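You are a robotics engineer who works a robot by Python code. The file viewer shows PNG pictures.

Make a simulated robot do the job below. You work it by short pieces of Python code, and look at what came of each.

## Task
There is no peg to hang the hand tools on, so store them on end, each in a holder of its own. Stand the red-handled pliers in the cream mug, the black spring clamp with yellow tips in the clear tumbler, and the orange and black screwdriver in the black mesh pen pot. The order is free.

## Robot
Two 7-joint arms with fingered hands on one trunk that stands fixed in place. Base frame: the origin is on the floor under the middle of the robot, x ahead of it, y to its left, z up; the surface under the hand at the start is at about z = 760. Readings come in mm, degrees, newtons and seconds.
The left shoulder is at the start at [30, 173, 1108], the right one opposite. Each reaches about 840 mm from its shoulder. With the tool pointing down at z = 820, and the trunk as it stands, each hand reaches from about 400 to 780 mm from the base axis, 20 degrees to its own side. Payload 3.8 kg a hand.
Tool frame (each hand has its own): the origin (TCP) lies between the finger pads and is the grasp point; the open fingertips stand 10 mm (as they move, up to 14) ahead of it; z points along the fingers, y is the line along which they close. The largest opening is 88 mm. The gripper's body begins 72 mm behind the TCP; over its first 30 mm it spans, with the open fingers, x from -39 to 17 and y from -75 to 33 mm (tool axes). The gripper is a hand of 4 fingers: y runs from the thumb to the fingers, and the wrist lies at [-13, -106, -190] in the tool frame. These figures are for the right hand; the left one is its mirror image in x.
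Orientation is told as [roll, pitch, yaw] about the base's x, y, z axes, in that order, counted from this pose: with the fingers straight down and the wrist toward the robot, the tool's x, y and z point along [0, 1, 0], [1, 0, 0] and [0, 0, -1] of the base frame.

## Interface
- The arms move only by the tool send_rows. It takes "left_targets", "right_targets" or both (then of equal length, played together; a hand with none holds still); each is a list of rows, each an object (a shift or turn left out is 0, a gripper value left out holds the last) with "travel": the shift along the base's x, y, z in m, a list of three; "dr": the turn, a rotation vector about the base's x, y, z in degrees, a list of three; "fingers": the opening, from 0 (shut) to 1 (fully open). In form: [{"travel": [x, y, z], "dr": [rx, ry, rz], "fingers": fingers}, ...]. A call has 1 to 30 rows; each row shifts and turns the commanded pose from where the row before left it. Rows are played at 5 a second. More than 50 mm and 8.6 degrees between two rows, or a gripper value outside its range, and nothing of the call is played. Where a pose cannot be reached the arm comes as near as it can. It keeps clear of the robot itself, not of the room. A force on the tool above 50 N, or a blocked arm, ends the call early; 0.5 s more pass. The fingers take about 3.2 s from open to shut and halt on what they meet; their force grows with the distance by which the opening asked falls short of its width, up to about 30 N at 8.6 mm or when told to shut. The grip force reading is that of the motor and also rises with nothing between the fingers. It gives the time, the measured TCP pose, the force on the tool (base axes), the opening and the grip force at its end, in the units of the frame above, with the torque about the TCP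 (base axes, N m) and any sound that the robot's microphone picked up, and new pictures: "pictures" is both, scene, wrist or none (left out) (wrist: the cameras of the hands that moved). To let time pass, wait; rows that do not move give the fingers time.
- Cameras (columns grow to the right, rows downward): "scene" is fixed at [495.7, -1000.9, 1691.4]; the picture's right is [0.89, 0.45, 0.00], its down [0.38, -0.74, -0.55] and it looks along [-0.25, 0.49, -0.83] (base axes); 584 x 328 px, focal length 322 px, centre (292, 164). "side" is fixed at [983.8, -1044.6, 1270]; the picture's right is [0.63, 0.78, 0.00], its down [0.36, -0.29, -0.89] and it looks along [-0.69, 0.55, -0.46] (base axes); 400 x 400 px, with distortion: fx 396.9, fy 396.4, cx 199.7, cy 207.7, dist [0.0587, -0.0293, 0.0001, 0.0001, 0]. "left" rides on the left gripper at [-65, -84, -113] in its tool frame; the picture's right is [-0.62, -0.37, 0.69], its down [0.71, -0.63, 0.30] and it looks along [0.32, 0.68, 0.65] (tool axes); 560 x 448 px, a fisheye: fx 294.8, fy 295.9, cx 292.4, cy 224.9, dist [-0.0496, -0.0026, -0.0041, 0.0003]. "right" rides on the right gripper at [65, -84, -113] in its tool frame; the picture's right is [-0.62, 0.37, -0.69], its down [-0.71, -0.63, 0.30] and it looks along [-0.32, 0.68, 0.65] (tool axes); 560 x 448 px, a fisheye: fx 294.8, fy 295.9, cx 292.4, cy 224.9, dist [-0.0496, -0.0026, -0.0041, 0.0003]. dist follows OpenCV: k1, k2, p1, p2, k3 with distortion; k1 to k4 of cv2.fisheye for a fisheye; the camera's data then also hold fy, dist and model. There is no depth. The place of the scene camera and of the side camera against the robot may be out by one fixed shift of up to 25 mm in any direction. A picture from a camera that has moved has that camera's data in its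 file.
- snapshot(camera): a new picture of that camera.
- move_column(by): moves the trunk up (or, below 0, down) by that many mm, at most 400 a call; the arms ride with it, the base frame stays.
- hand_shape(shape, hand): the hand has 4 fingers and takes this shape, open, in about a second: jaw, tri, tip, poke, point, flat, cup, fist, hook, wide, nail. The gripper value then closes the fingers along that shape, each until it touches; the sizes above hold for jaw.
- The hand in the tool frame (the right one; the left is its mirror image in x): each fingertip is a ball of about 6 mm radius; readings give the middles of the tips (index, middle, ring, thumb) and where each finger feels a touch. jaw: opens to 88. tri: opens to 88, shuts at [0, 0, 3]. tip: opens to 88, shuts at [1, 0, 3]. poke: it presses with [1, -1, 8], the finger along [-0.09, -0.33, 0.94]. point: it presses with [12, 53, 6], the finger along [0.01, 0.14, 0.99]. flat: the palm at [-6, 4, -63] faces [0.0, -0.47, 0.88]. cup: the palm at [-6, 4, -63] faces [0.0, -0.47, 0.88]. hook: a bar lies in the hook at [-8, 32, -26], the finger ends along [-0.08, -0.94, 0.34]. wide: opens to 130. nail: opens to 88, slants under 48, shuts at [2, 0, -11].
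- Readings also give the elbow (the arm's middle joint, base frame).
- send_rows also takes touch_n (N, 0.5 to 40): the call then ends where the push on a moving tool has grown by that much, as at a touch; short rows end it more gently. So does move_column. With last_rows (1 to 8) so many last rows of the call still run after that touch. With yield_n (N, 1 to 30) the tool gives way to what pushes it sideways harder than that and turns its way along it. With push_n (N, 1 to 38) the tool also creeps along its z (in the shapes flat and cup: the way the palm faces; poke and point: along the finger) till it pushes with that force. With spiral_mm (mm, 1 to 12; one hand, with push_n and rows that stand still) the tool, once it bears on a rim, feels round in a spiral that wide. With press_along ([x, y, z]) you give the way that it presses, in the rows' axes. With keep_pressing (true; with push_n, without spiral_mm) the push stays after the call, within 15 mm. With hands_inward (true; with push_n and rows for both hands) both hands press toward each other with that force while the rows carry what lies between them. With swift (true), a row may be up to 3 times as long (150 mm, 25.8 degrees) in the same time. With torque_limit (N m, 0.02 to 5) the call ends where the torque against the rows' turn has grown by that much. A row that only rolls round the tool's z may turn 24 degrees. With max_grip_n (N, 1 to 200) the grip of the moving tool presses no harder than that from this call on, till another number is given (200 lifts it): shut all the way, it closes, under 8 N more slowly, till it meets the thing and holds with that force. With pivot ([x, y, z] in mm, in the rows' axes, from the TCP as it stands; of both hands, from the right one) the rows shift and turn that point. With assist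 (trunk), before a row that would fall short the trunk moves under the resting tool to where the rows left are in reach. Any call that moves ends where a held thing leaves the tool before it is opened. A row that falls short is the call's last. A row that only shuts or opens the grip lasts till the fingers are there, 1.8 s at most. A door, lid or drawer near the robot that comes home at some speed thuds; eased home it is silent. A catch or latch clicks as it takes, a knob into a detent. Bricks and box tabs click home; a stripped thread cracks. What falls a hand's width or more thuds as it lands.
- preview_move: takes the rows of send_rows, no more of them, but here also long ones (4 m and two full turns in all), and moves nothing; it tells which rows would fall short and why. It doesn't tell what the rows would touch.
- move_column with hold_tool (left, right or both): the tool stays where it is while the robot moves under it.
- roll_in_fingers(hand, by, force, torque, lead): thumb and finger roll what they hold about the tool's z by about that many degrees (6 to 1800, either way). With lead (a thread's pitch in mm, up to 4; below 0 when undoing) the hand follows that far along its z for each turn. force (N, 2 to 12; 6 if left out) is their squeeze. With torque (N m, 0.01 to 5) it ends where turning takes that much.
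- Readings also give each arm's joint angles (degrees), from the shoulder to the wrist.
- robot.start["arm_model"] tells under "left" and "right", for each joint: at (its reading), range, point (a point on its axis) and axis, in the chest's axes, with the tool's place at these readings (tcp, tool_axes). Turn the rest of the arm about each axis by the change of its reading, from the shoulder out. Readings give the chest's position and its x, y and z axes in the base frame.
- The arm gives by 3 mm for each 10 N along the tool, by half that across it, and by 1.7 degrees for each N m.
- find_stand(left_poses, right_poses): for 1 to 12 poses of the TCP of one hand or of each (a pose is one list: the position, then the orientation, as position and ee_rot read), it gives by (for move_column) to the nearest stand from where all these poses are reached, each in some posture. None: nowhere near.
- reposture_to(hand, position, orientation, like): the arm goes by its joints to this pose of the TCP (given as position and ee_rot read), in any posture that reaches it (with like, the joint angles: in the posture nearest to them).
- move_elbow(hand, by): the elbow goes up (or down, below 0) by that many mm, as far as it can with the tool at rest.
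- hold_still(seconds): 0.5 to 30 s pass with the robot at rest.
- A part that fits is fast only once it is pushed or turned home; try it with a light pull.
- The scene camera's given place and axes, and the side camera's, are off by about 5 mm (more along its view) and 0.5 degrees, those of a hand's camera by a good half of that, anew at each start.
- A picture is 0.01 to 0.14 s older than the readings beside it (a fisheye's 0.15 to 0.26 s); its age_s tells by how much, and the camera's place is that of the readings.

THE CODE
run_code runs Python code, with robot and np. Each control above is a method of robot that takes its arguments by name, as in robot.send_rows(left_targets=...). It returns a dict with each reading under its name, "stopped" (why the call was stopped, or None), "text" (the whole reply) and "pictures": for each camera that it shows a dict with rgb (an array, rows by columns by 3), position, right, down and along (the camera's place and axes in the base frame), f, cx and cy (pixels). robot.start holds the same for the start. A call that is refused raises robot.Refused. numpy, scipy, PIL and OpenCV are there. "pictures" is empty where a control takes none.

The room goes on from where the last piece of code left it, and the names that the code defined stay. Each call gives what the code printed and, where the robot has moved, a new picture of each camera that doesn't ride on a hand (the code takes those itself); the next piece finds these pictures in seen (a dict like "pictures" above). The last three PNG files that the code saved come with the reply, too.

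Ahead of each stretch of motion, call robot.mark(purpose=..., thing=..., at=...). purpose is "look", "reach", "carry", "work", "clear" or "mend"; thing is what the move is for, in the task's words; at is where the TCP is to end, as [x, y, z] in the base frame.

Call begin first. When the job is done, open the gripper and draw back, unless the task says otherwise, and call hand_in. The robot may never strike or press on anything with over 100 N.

Request:
begin()

```text
The code runs in /workdir/runs/start0.
time: 0.0
left_position: [456.8, -74.1, 967.5]
left_ee_rot: [0.0, 0.0, 0.0]
left_wrist_force: [0.3, -0.4, 0.4]
left_torque: [0.01, -0.01, -0.01]
left_opening: 87.8
left_finger_force: 0.1
left_shape: jaw
left_fingertips: [[-5.1, 49.1, 2.0], [9.5, 49.9, 3.0], [22.9, 49.9, 0.4], [-0.4, -50.2, 0.6]]
left_joint angles: [-80.5, 61.8, -59.0, 113.2, 52.3, 12.3, -8.0]
left_elbow: [107.6, -45.2, 1332.4]
right_position: [311.9, -480.8, 1000.5]
right_ee_rot: [0.0, 0.0, 0.0]
right_wrist_force: [-0.5, 0.1, 0.4]
right_torque: [0.01, 0.02, 0.01]
right_opening: 87.4
right_finger_force: 0.0
right_shape: jaw
right_fingertips: [[4.8, 49.4, 1.7], [-9.3, 49.9, 3.5], [-22.8, 49.4, 0.2], [-0.1, -49.5, 0.9]]
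right_joint angles: [46.5, 3.5, -10.8, 119.6, -131.3, -29.2, 78.6]
right_elbow: [61.8, -325.4, 1394.0]
trunk travel left (down, up): [-115.0, 475.0]
chest position: [0.1, -0.2, 1107.6]
chest axes: [[1.0, 0.0002, -0.0002], [-0.0002, 1.0, 0.0002], [0.0002, -0.0002, 1.0]]
at 0 s; pictures: scene, side
```

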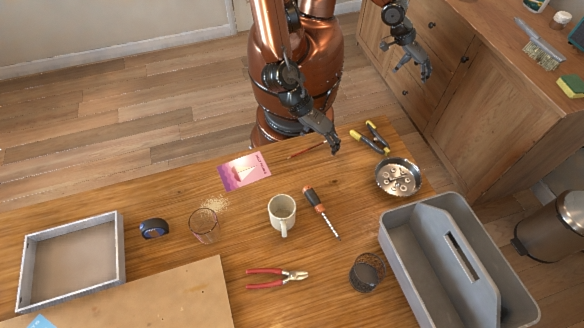

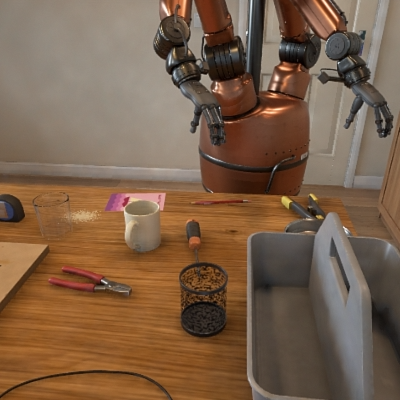

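```python
import cv2, pickle
from PIL import Image
print(robot.start.keys())
print(robot.start['arm_model'])
P={}
for c in ['scene','side','left','right']:
    r=robot.snapshot(camera=c)
    p=r['pictures'][c]
    P[c]=p
    print(c,{k:v for k,v in p.items() if k!='rgb'})
def save(p,name,box=None,s=2):
    im=Image.fromarray(p['rgb'] if isinstance(p,dict) else p)
    if box: im=im.crop(box)
    im=im.resize((int(im.width*s),int(im.height*s)),Image.LANCZOS)
    im.save(name)
save(P['scene'],'a.png',s=3)
save(P['left'],'b.png',s=2)
save(P['right'],'c.png',s=2)
```

```text
dict_keys(['stopped', 'text', 'time', 'left_position', 'left_ee_rot', 'left_wrist_force', 'left_torque', 'left_opening', 'left_finger_force', 'left_shape', 'left_fingertips', 'left_joint angles', 'left_elbow', 'right_position', 'right_ee_rot', 'right_wrist_force', 'right_torque', 'right_opening', 'right_finger_force', 'right_shape', 'right_fingertips', 'right_joint angles', 'right_elbow', 'trunk travel left (down, up)', 'chest position', 'chest axes', 'pictures', 'arm_model'])
{'left': {'at': [-80.52, 61.81, -58.99, 113.23, 52.25, 12.29, -8.0], 'range': [[-129.0, 129.0], [-84.0, 118.0], [-147.0, 147.0], [2.0, 147.0], [-164.0, 164.0], [-115.0, 115.0], [-172.0, 172.0]], 'point': [[29.8, 119.4, -148.3], [29.8, 173.7, 0.2], [43.8, 110.3, 72.0], [108.0, -46.2, 225.5], [197.2, -68.2, 182.0], [350.3, -62.2, 49.8], [392.4, -62.2, -6.1]], 'axis': [[-0.0002, 0.3431, 0.9393], [0.9864, 0.1547, -0.0563], [-0.145, 0.6546, -0.742], [0.4415, 0.7139, 0.5436], [-0.7565, -0.0296, 0.6533], [-0.1113, 0.9902, -0.084], [-0.602, 0.0001, 0.7985]], 'slides': [False, False, False, False, False, False, False], 'tcp': [456.2, -74.8, -140.0], 'tool_axes': [[-0.0001, 1.0, -0.0002], [1.0, 0.0001, 0.0002], [0.0002, -0.0002, -1.0]]}, 'right':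 {'at': [46.52, 3.53, -10.76, 119.59, -131.31, -29.22, 78.56], 'range': [[-129.0, 129.0], [-84.0, 118.0], [-147.0, 147.0], [2.0, 147.0], [-164.0, 164.0], [-115.0, 115.0], [-172.0, 172.0]], 'point': [[29.8, -119.0, -148.3], [29.8, -173.2, 0.3], [33.9, -210.4, 89.5], [62.5, -324.3, 285.4], [116.0, -395.2, 236.0], [206.7, -492.1, 83.2], [248.8, -492.1, 27.3]], 'axis': [[0.0002, 0.3427, -0.9395], [0.7256, 0.6464, 0.2359], [0.0422, -0.384, 0.9224], [0.8411, 0.5119, 0.1747], [0.4481, -0.4786, -0.7551], [-0.7828, 0.1979, -0.59], [0.6019, -0.0001, -0.7986]], 'slides': [False, False, False, False, False, False, False], 'tcp': [312.6, -479.5, -106.6], 'tool_axes': [[-0.0003, 1.0, -0.0003], [1.0, 0.0003, 0.0001], [0.0001, -0.0003, -1.0]]}}
scene {'position': array([  495.7, -1000.9,  1691.4]), 'right': array([0.8924, 0.4512, 0.    ]), 'down': array([ 0.3763, -0.7442, -0.5518]), 'along': array([-0.249 ,  0.4924, -0.834 ]), 'f': 321.6, 'cx': 292.0, 'cy': 164.0, 'age_s': 0.084}
side {'position': array([  983.8, -1044.6,  1270. ]), 'right': array([0.6264, 0.7795, 0.    ]), 'down': array([ 0.3619, -0.2909, -0.8857]), 'along': array([-0.6903,  0.5548, -0.4643]), 'f': 396.9, 'cx': 199.7, 'cy': 207.7, 'fy': 396.4, 'dist': array([ 0.0587, -0.0293,  0.0001,  0.0001,  0.    ]), 'model': 'radial', 'age_s': 0.095}
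left {'position': array([ 373.5, -139.3, 1081. ]), 'right': array([-0.3675, -0.6199, -0.6934]), 'down': array([-0.6307,  0.714 , -0.3039]), 'along': array([ 0.6834,  0.3256, -0.6534]), 'f': 294.8, 'cx': 292.4, 'cy': 224.9, 'fy': 295.9, 'dist': array([-0.0496, -0.0026, -0.0041,  0.0003]), 'model': 'fisheye', 'age_s': 0.165}
right {'position': array([ 229.4, -415.2, 1112.4]), 'right': array([ 0.3705, -0.6197,  0.6919]), 'down': array([-0.6296, -0.7152, -0.3034]), 'along': array([ 0.6829, -0.3232, -0.6552]), 'f': 294.8, 'cx': 292.4, 'cy': 224.9, 'fy': 295.9, 'dist': array([-0.0496, -0.0026, -0.0041,  0.0003]), 'model': 'fisheye', 'age_s': 0.177}
at 0 s; pictures: a.png, b.png, c.png
```

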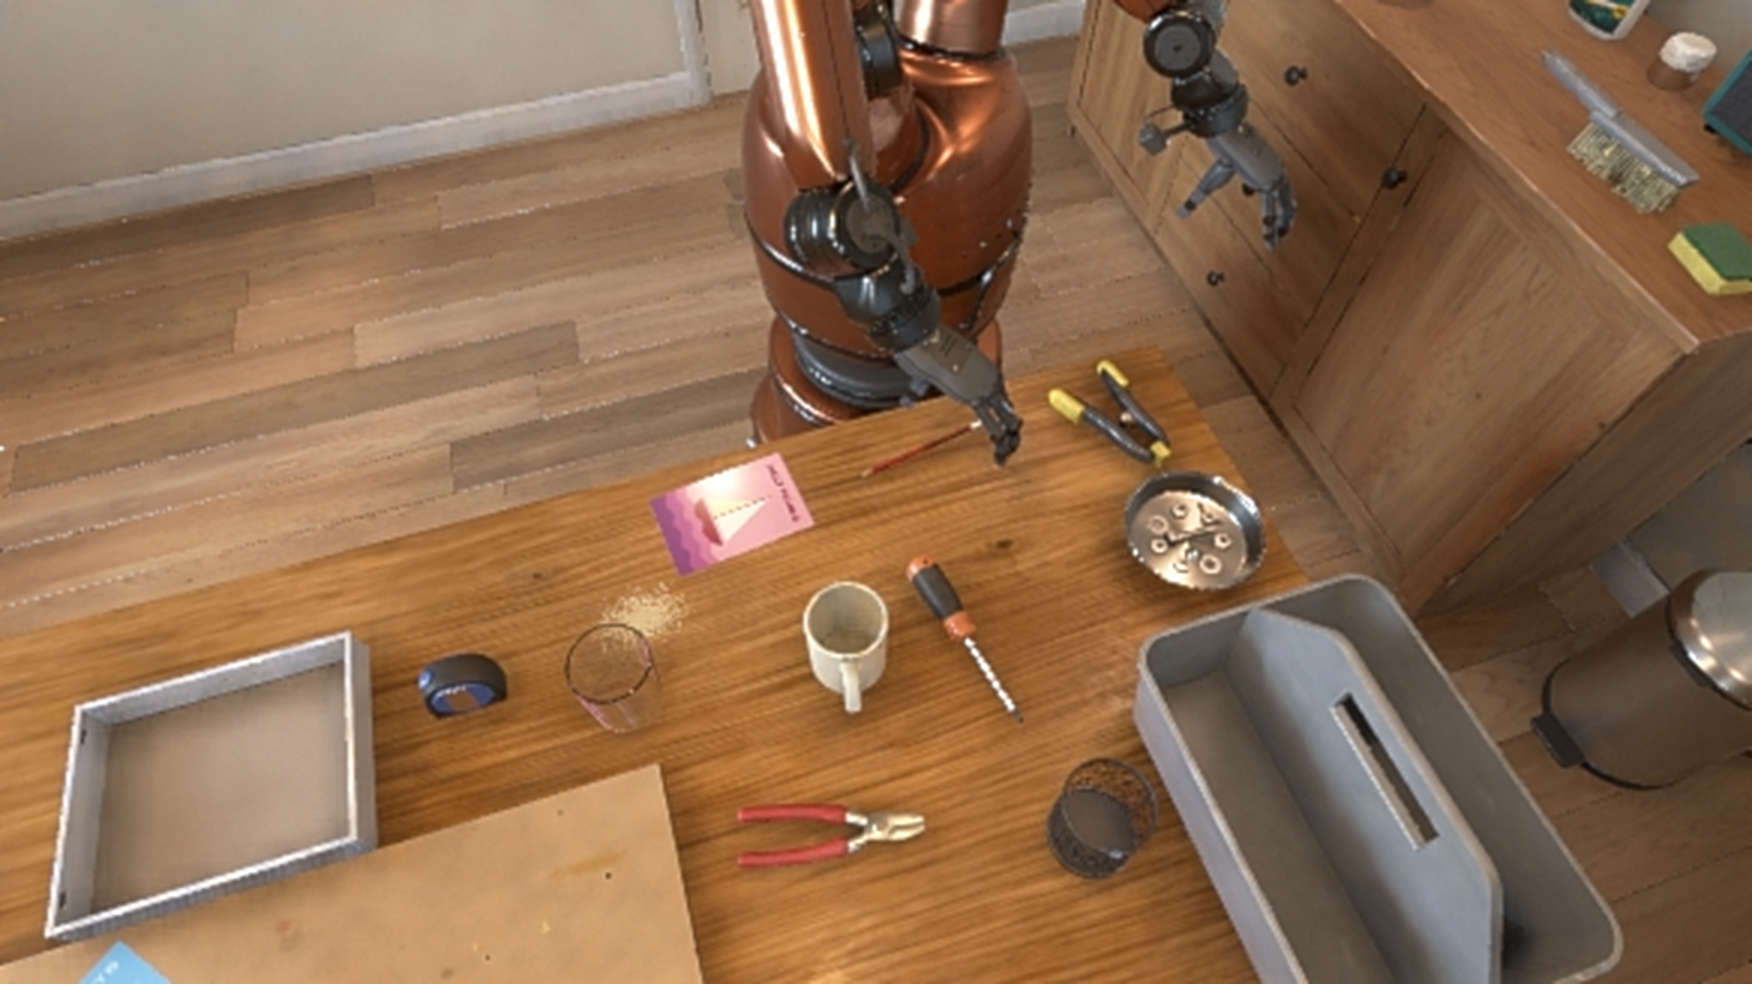

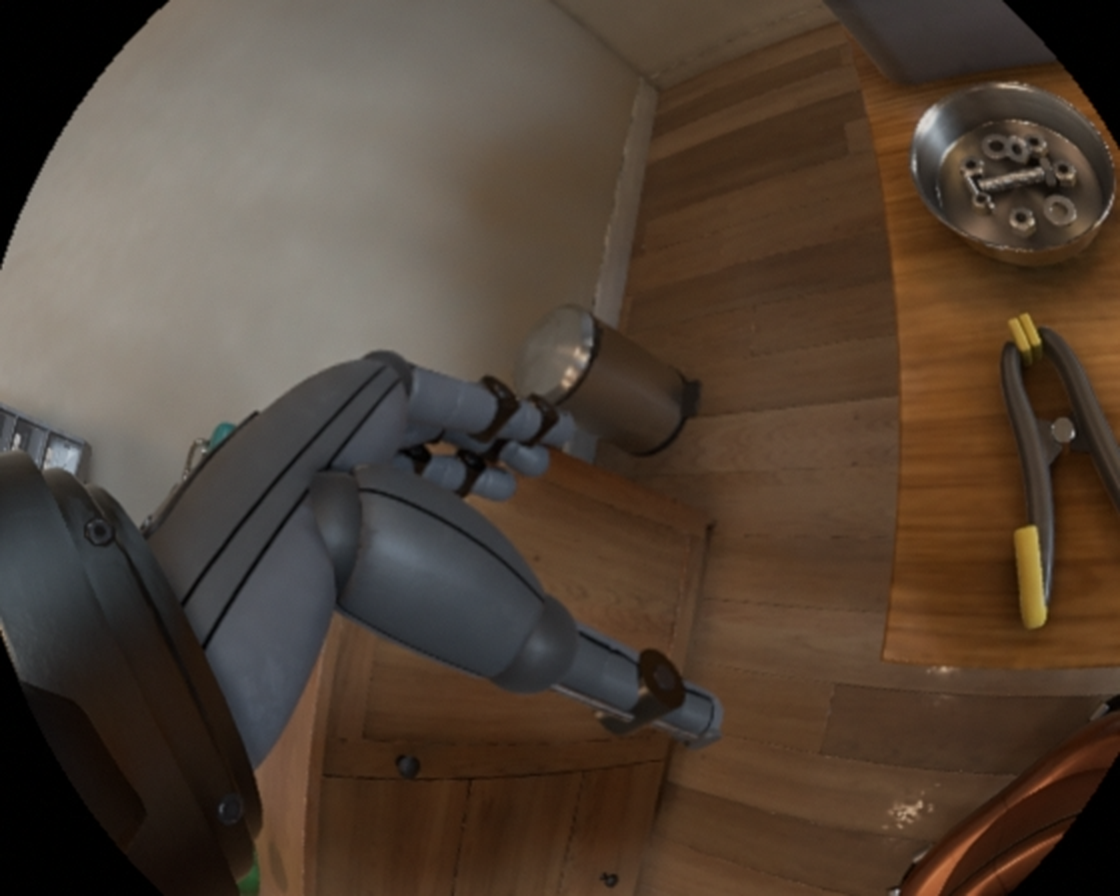

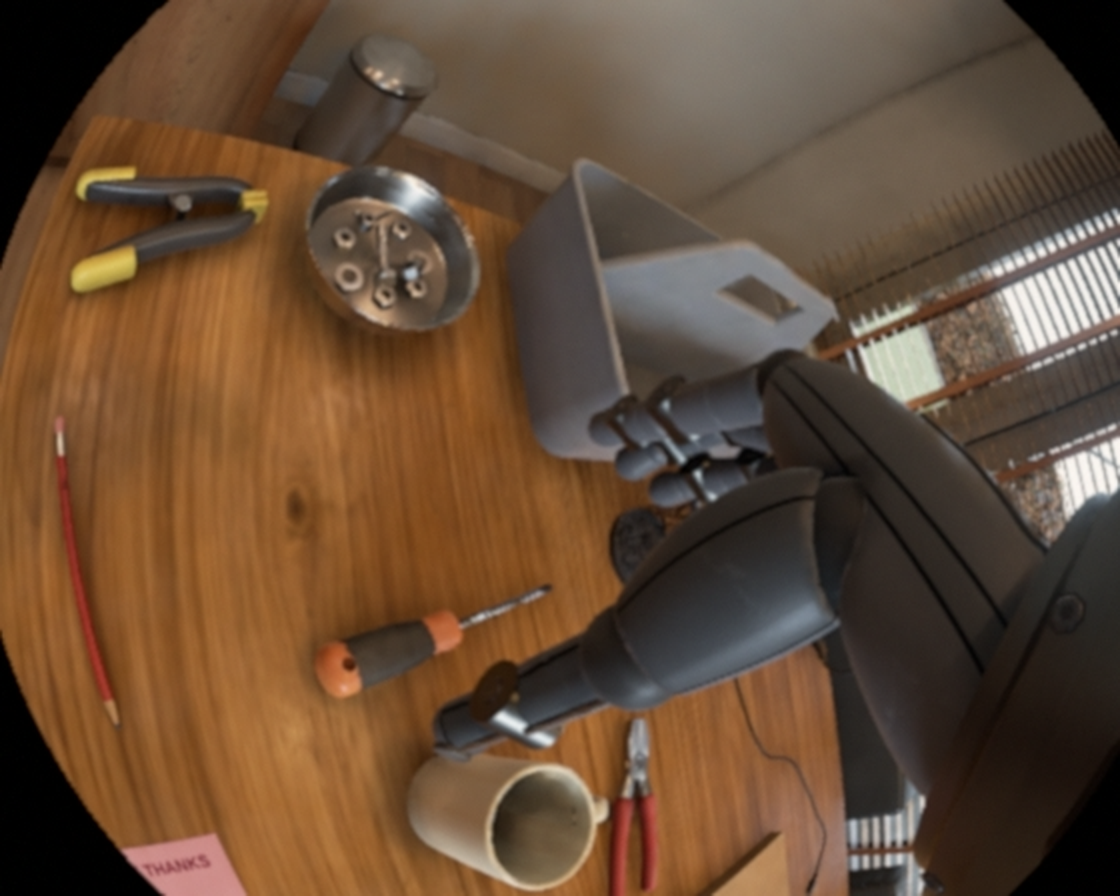

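```python
from scipy.spatial.transform import Rotation as Rot
from scipy.optimize import least_squares
from PIL import ImageDraw
np.set_printoptions(precision=1,suppress=True,linewidth=150)
def camR(p): 
    M=np.array([p['right'],p['down'],p['along']],float)
    u,s,vt=np.linalg.svd(M); return u@vt
def KK(p): return np.array([[p['f'],0,p['cx']],[0,p.get('fy',p['f']),p['cy']],[0,0,1.]])
def ray(p,uv):
    uv=np.array(uv,float).reshape(1,1,2)
    m=p.get('model')
    if m=='fisheye':
        x=(uv[0,0,0]-p['cx'])/p['f']; y=(uv[0,0,1]-p['cy'])/p['fy']
        td=np.hypot(x,y); k=p['dist']; t=td
        for i in range(30): t=td/(1+k[0]*t**2+k[1]*t**4+k[2]*t**6+k[3]*t**8)
        d=np.array([np.sin(t)*x/td,np.sin(t)*y/td,np.cos(t)])
    elif m=='radial':
        n=cv2.undistortPoints(uv,KK(p),np.array(p['dist'])).ravel(); d=np.array([n[0],n[1],1])
    else:
        d=np.array([(uv[0,0,0]-p['cx'])/p['f'],(uv[0,0,1]-p['cy'])/p['f'],1])
    d=camR(p).T@d
    return np.array(p['position'],float),d/np.linalg.norm(d)
def proj(p,X):
    X=np.atleast_2d(np.array(X,float))
    c=(X-np.array(p['position']))@camR(p).T
    m=p.get('model')
    if m=='fisheye':
        r=np.hypot(c[:,0],c[:,1]); t=np.arctan2(r,c[:,2]); k=p['dist']
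        td=t*(1+k[0]*t**2+k[1]*t**4+k[2]*t**6+k[3]*t**8)
        x=td*c[:,0]/r; y=td*c[:,1]/r
    else:
        x=c[:,0]/c[:,2]; y=c[:,1]/c[:,2]
        if m=='radial':
            k=p['dist']; r2=x*x+y*y; g=1+k[0]*r2+k[1]*r2*r2+k[4]*r2**3
            x,y=x*g+2*k[2]*x*y+k[3]*(r2+2*x*x), y*g+k[2]*(r2+2*y*y)+2*k[3]*x*y
    return np.c_[p['f']*x+p['cx'],p.get('fy',p['f'])*y+p['cy']]
def onz(p,uv,z):
    o,d=ray(p,uv); return o+d*(z-o[2])/d[2]
def tri(obs):
    A=np.zeros((3,3));b=np.zeros(3);R=[]
    for p,uv in obs:
        o,d=ray(p,uv); M=np.eye(3)-np.outer(d,d); A+=M;b+=M@o;R.append((o,M))
    X=np.linalg.solve(A,b)
    return X,np.array([np.linalg.norm(M@(X-o)) for o,M in R])
def zoom(p,name,box,s=8,step=10,pts=None,lines=None):
    im=Image.fromarray(p['rgb']).crop(box)
    im=im.resize((im.width*s,im.height*s),Image.BICUBIC)
    d=ImageDraw.Draw(im)
    for u in range((box[0]//step+1)*step,box[2],step):
        x=(u-box[0]+.5)*s; d.line([x,0,x,8],fill='cyan'); d.text((x+2,8),str(u),fill='cyan')
        for v in range((box[1]//step+1)*step,box[3],step):
            y=(v-box[1]+.5)*s; d.ellipse([x-1,y-1,x+1,y+1],fill='cyan')
    for v in range((box[1]//step+1)*step,box[3],step):
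        y=(v-box[1]+.5)*s; d.line([0,y,8,y],fill='cyan'); d.text((10,y-5),str(v),fill='cyan')
    T=lambda q:[((u-box[0]+.5)*s,(v-box[1]+.5)*s) for u,v in proj(p,q)]
    if pts is not None:
        for x,y in T(pts): d.ellipse([x-3,y-3,x+3,y+3],outline='lime')
    for L in (lines or []): d.line(T(L),fill='lime')
    im.save(name)
def avg(c,n=8):
    L=[robot.snapshot(camera=c)['pictures'][c] for i in range(n)]
    p=dict(L[-1]); p['rgb']=np.mean([l['rgb'] for l in L],0).round().astype(np.uint8); return p
for c in P: P[c]=avg(c,4)
zoom(P['scene'],'a.png',(175,170,355,300),8)
zoom(P['scene'],'b.png',(325,105,465,300),6)
zoom(P['side'],'c.png',(20,180,260,345),6)
```

```text
at 0 s; pictures: a.png, b.png, c.png
```

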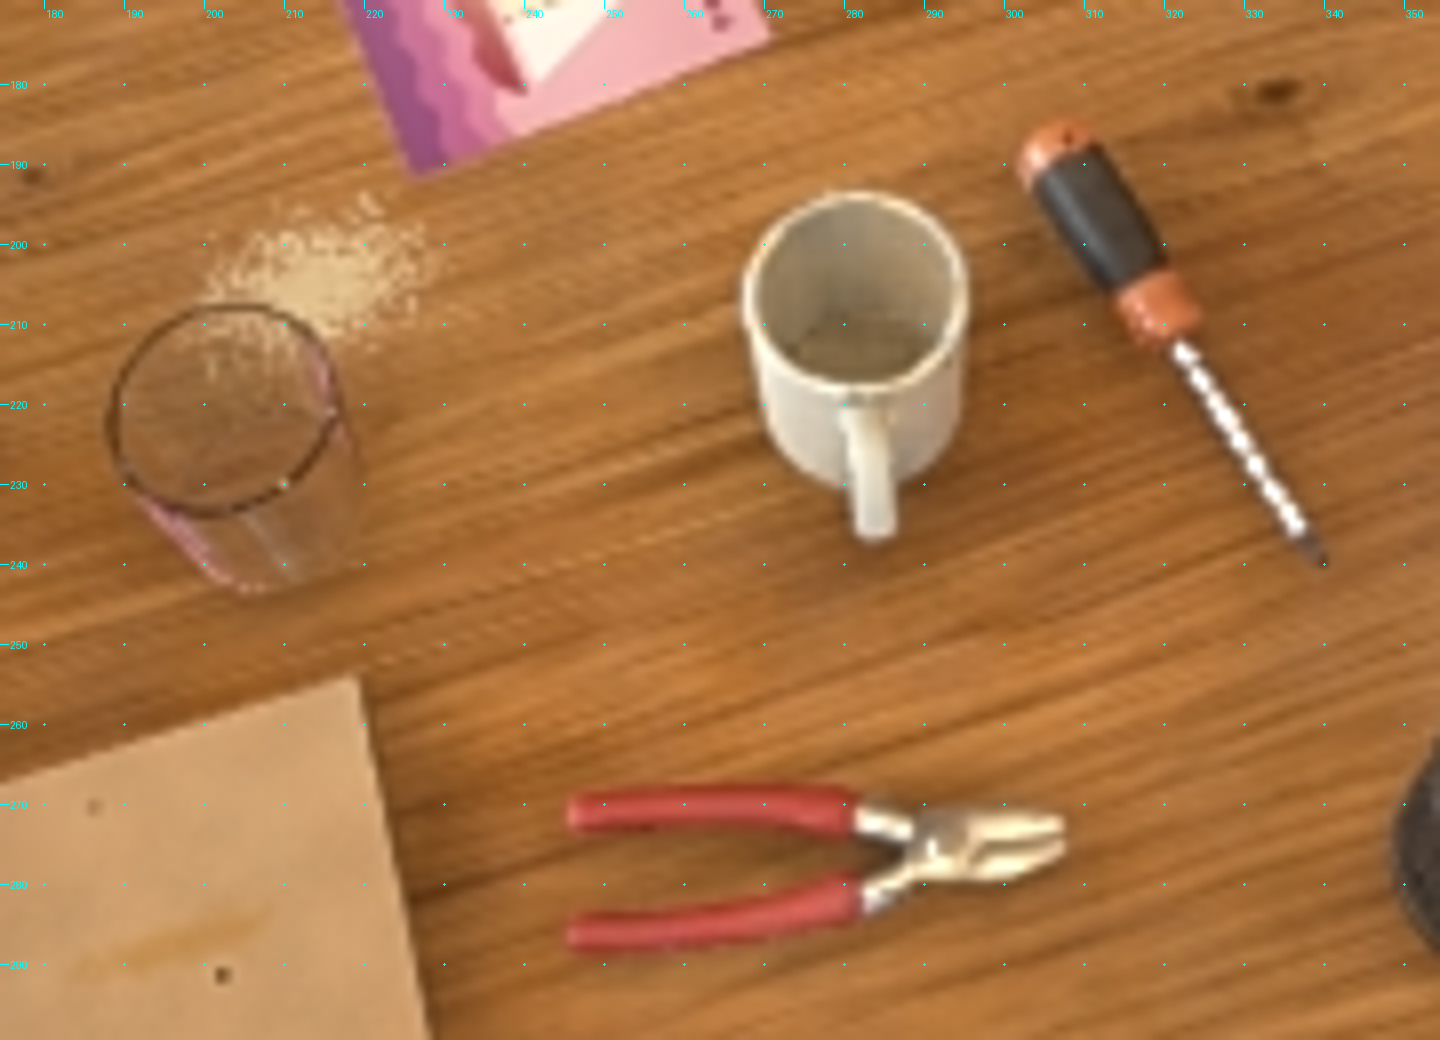

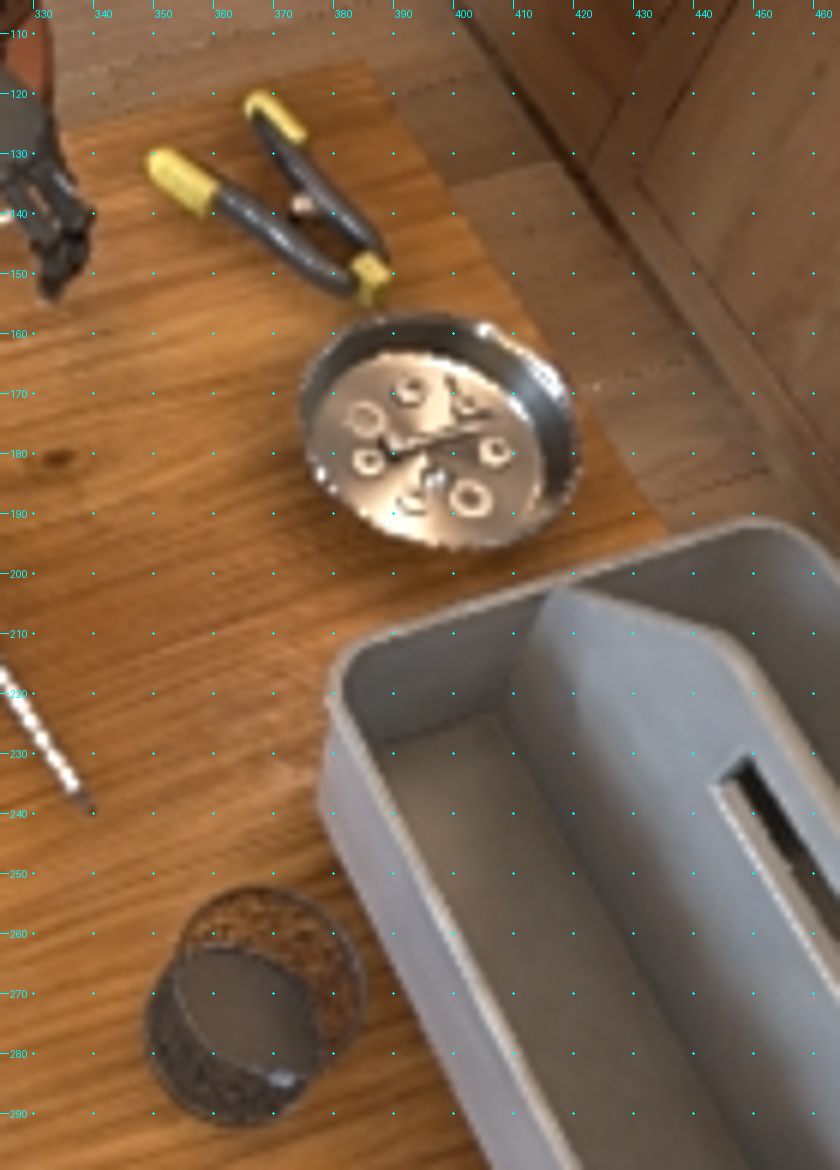

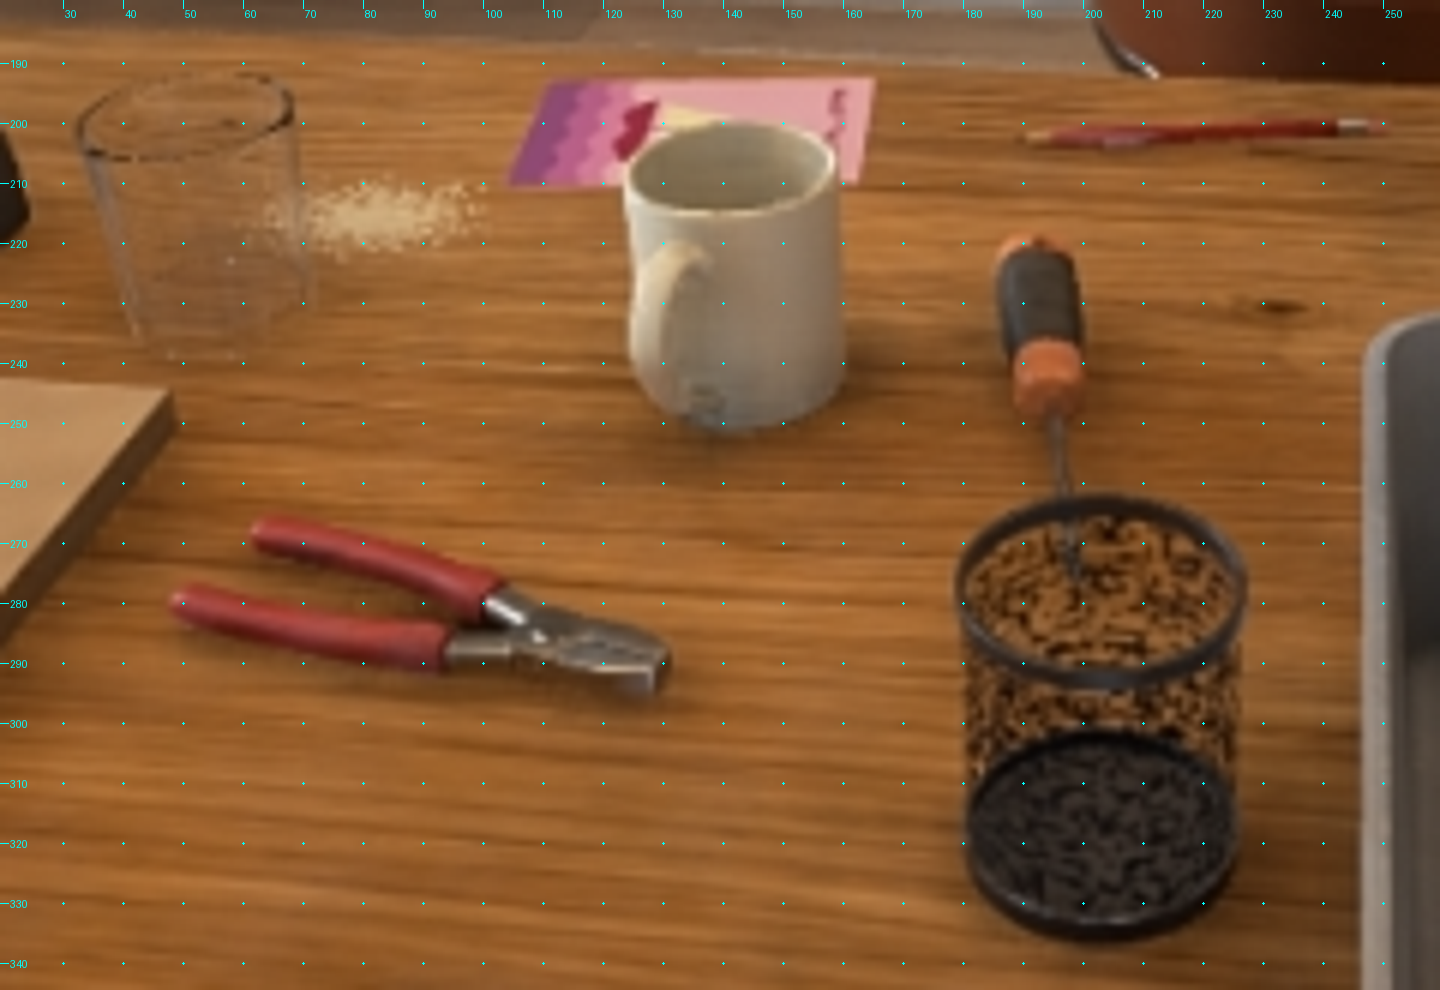

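```python
zoom(P['right'],'a.png',(10,45,260,300),5)
zoom(P['right'],'b.png',(40,230,400,448),4)
zoom(P['left'],'c.png',(420,30,560,345),5)
```

```text
at 0 s; pictures: a.png, b.png, c.png
```

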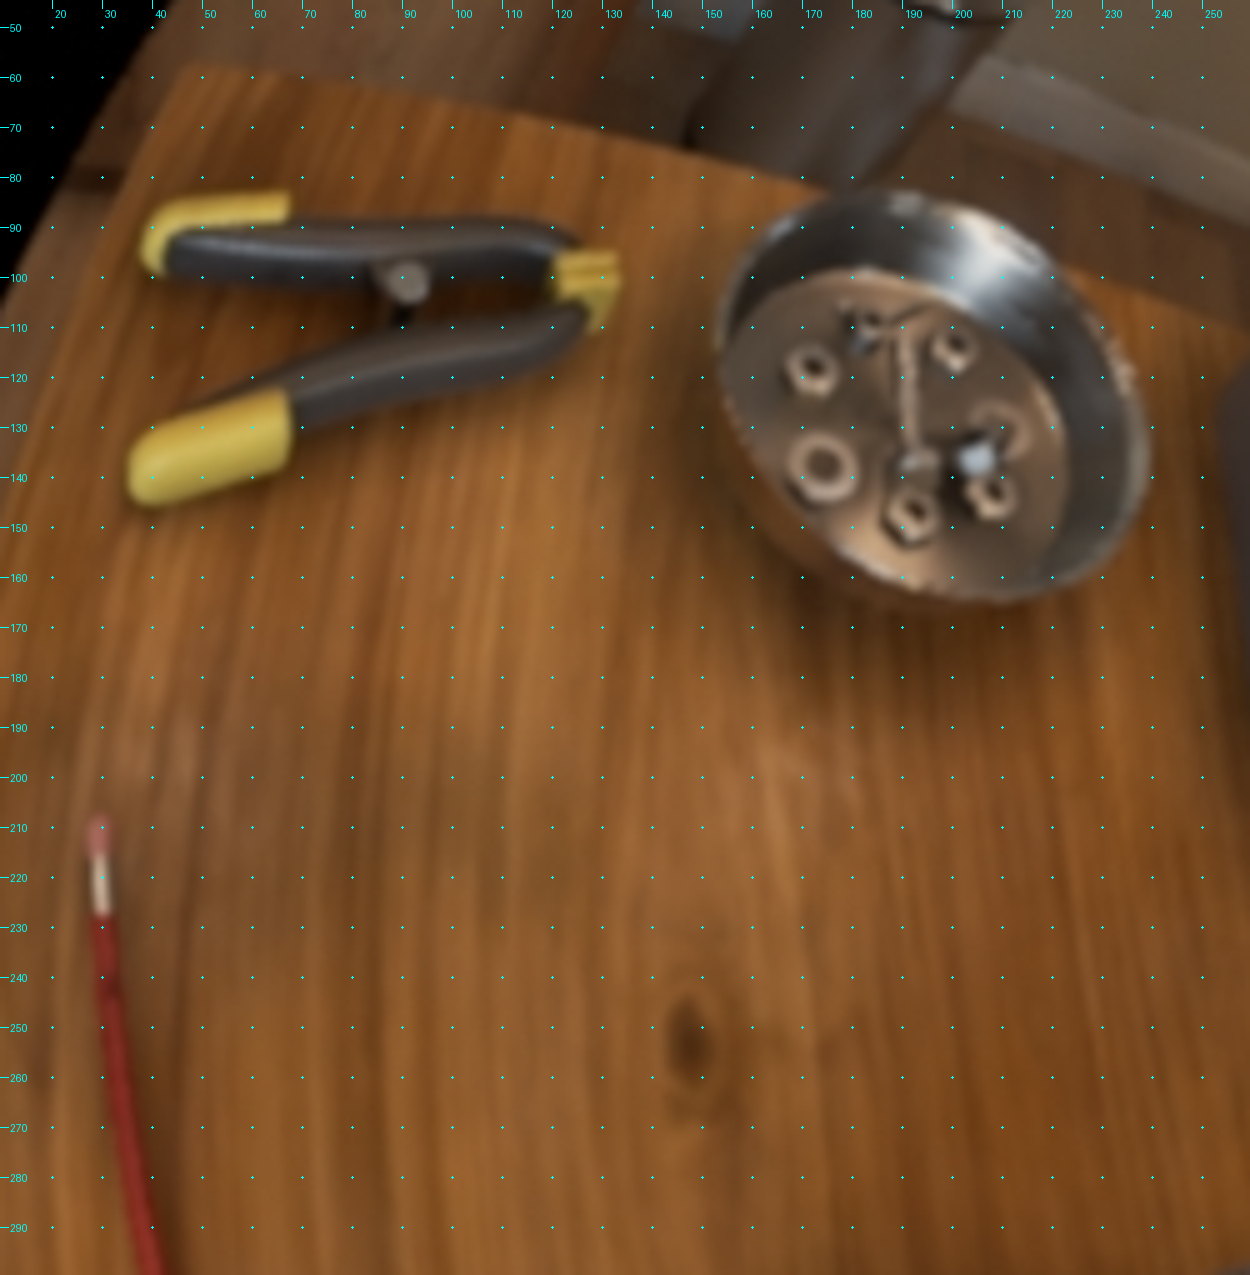

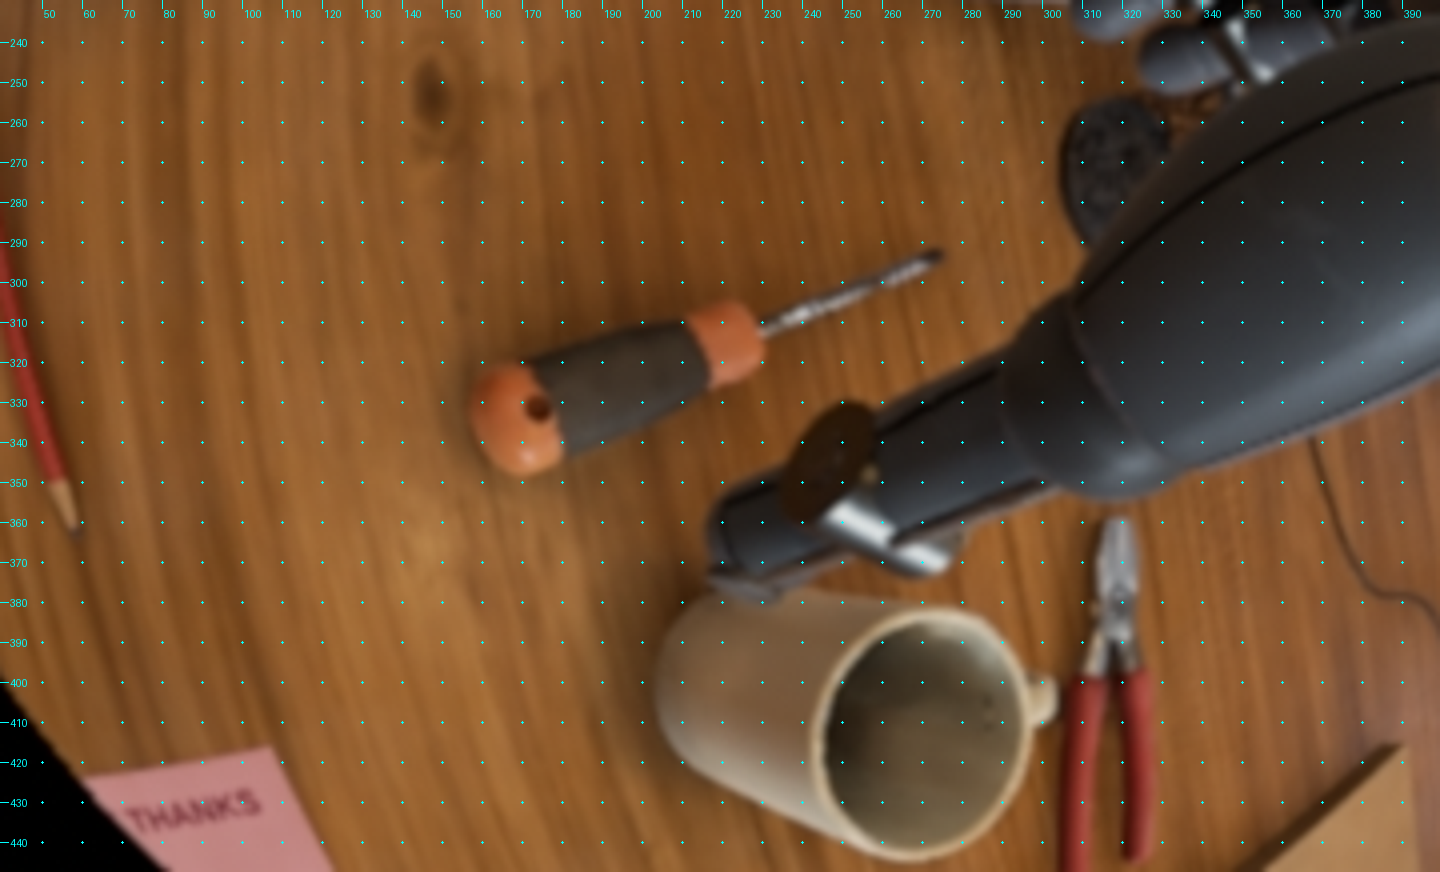

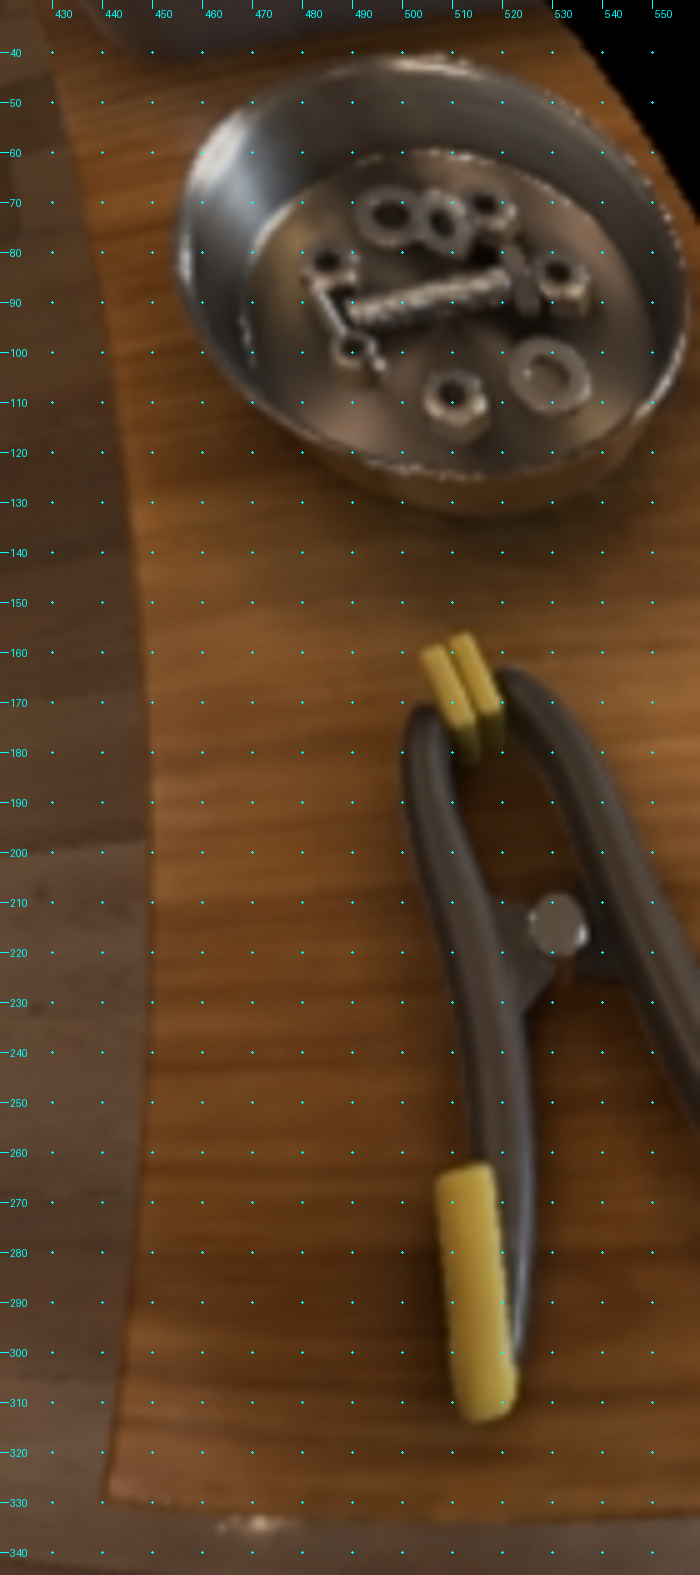

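```python
R0=np.array([[0,1,0],[1,0,0],[0,0,-1.]]).T
def Rof(rpy): return Rot.from_euler('xyz',rpy,degrees=True).as_matrix()@R0
S=robot.start
def tips(r,h): return np.array(r[h+'_position'])+np.array(r[h+'_fingertips'])@Rof(r[h+'_ee_rot']).T
T=np.r_[tips(S,'left'),tips(S,'right')]
zoom(P['side'],'a.png',(170,60,400,250),6,pts=T)
zoom(P['scene'],'b.png',(200,40,445,195),6,pts=T)
zoom(P['right'],'c.png',(190,170,400,400),5,pts=T[4:])
```

```text
at 0 s; pictures: a.png, b.png, c.png
```

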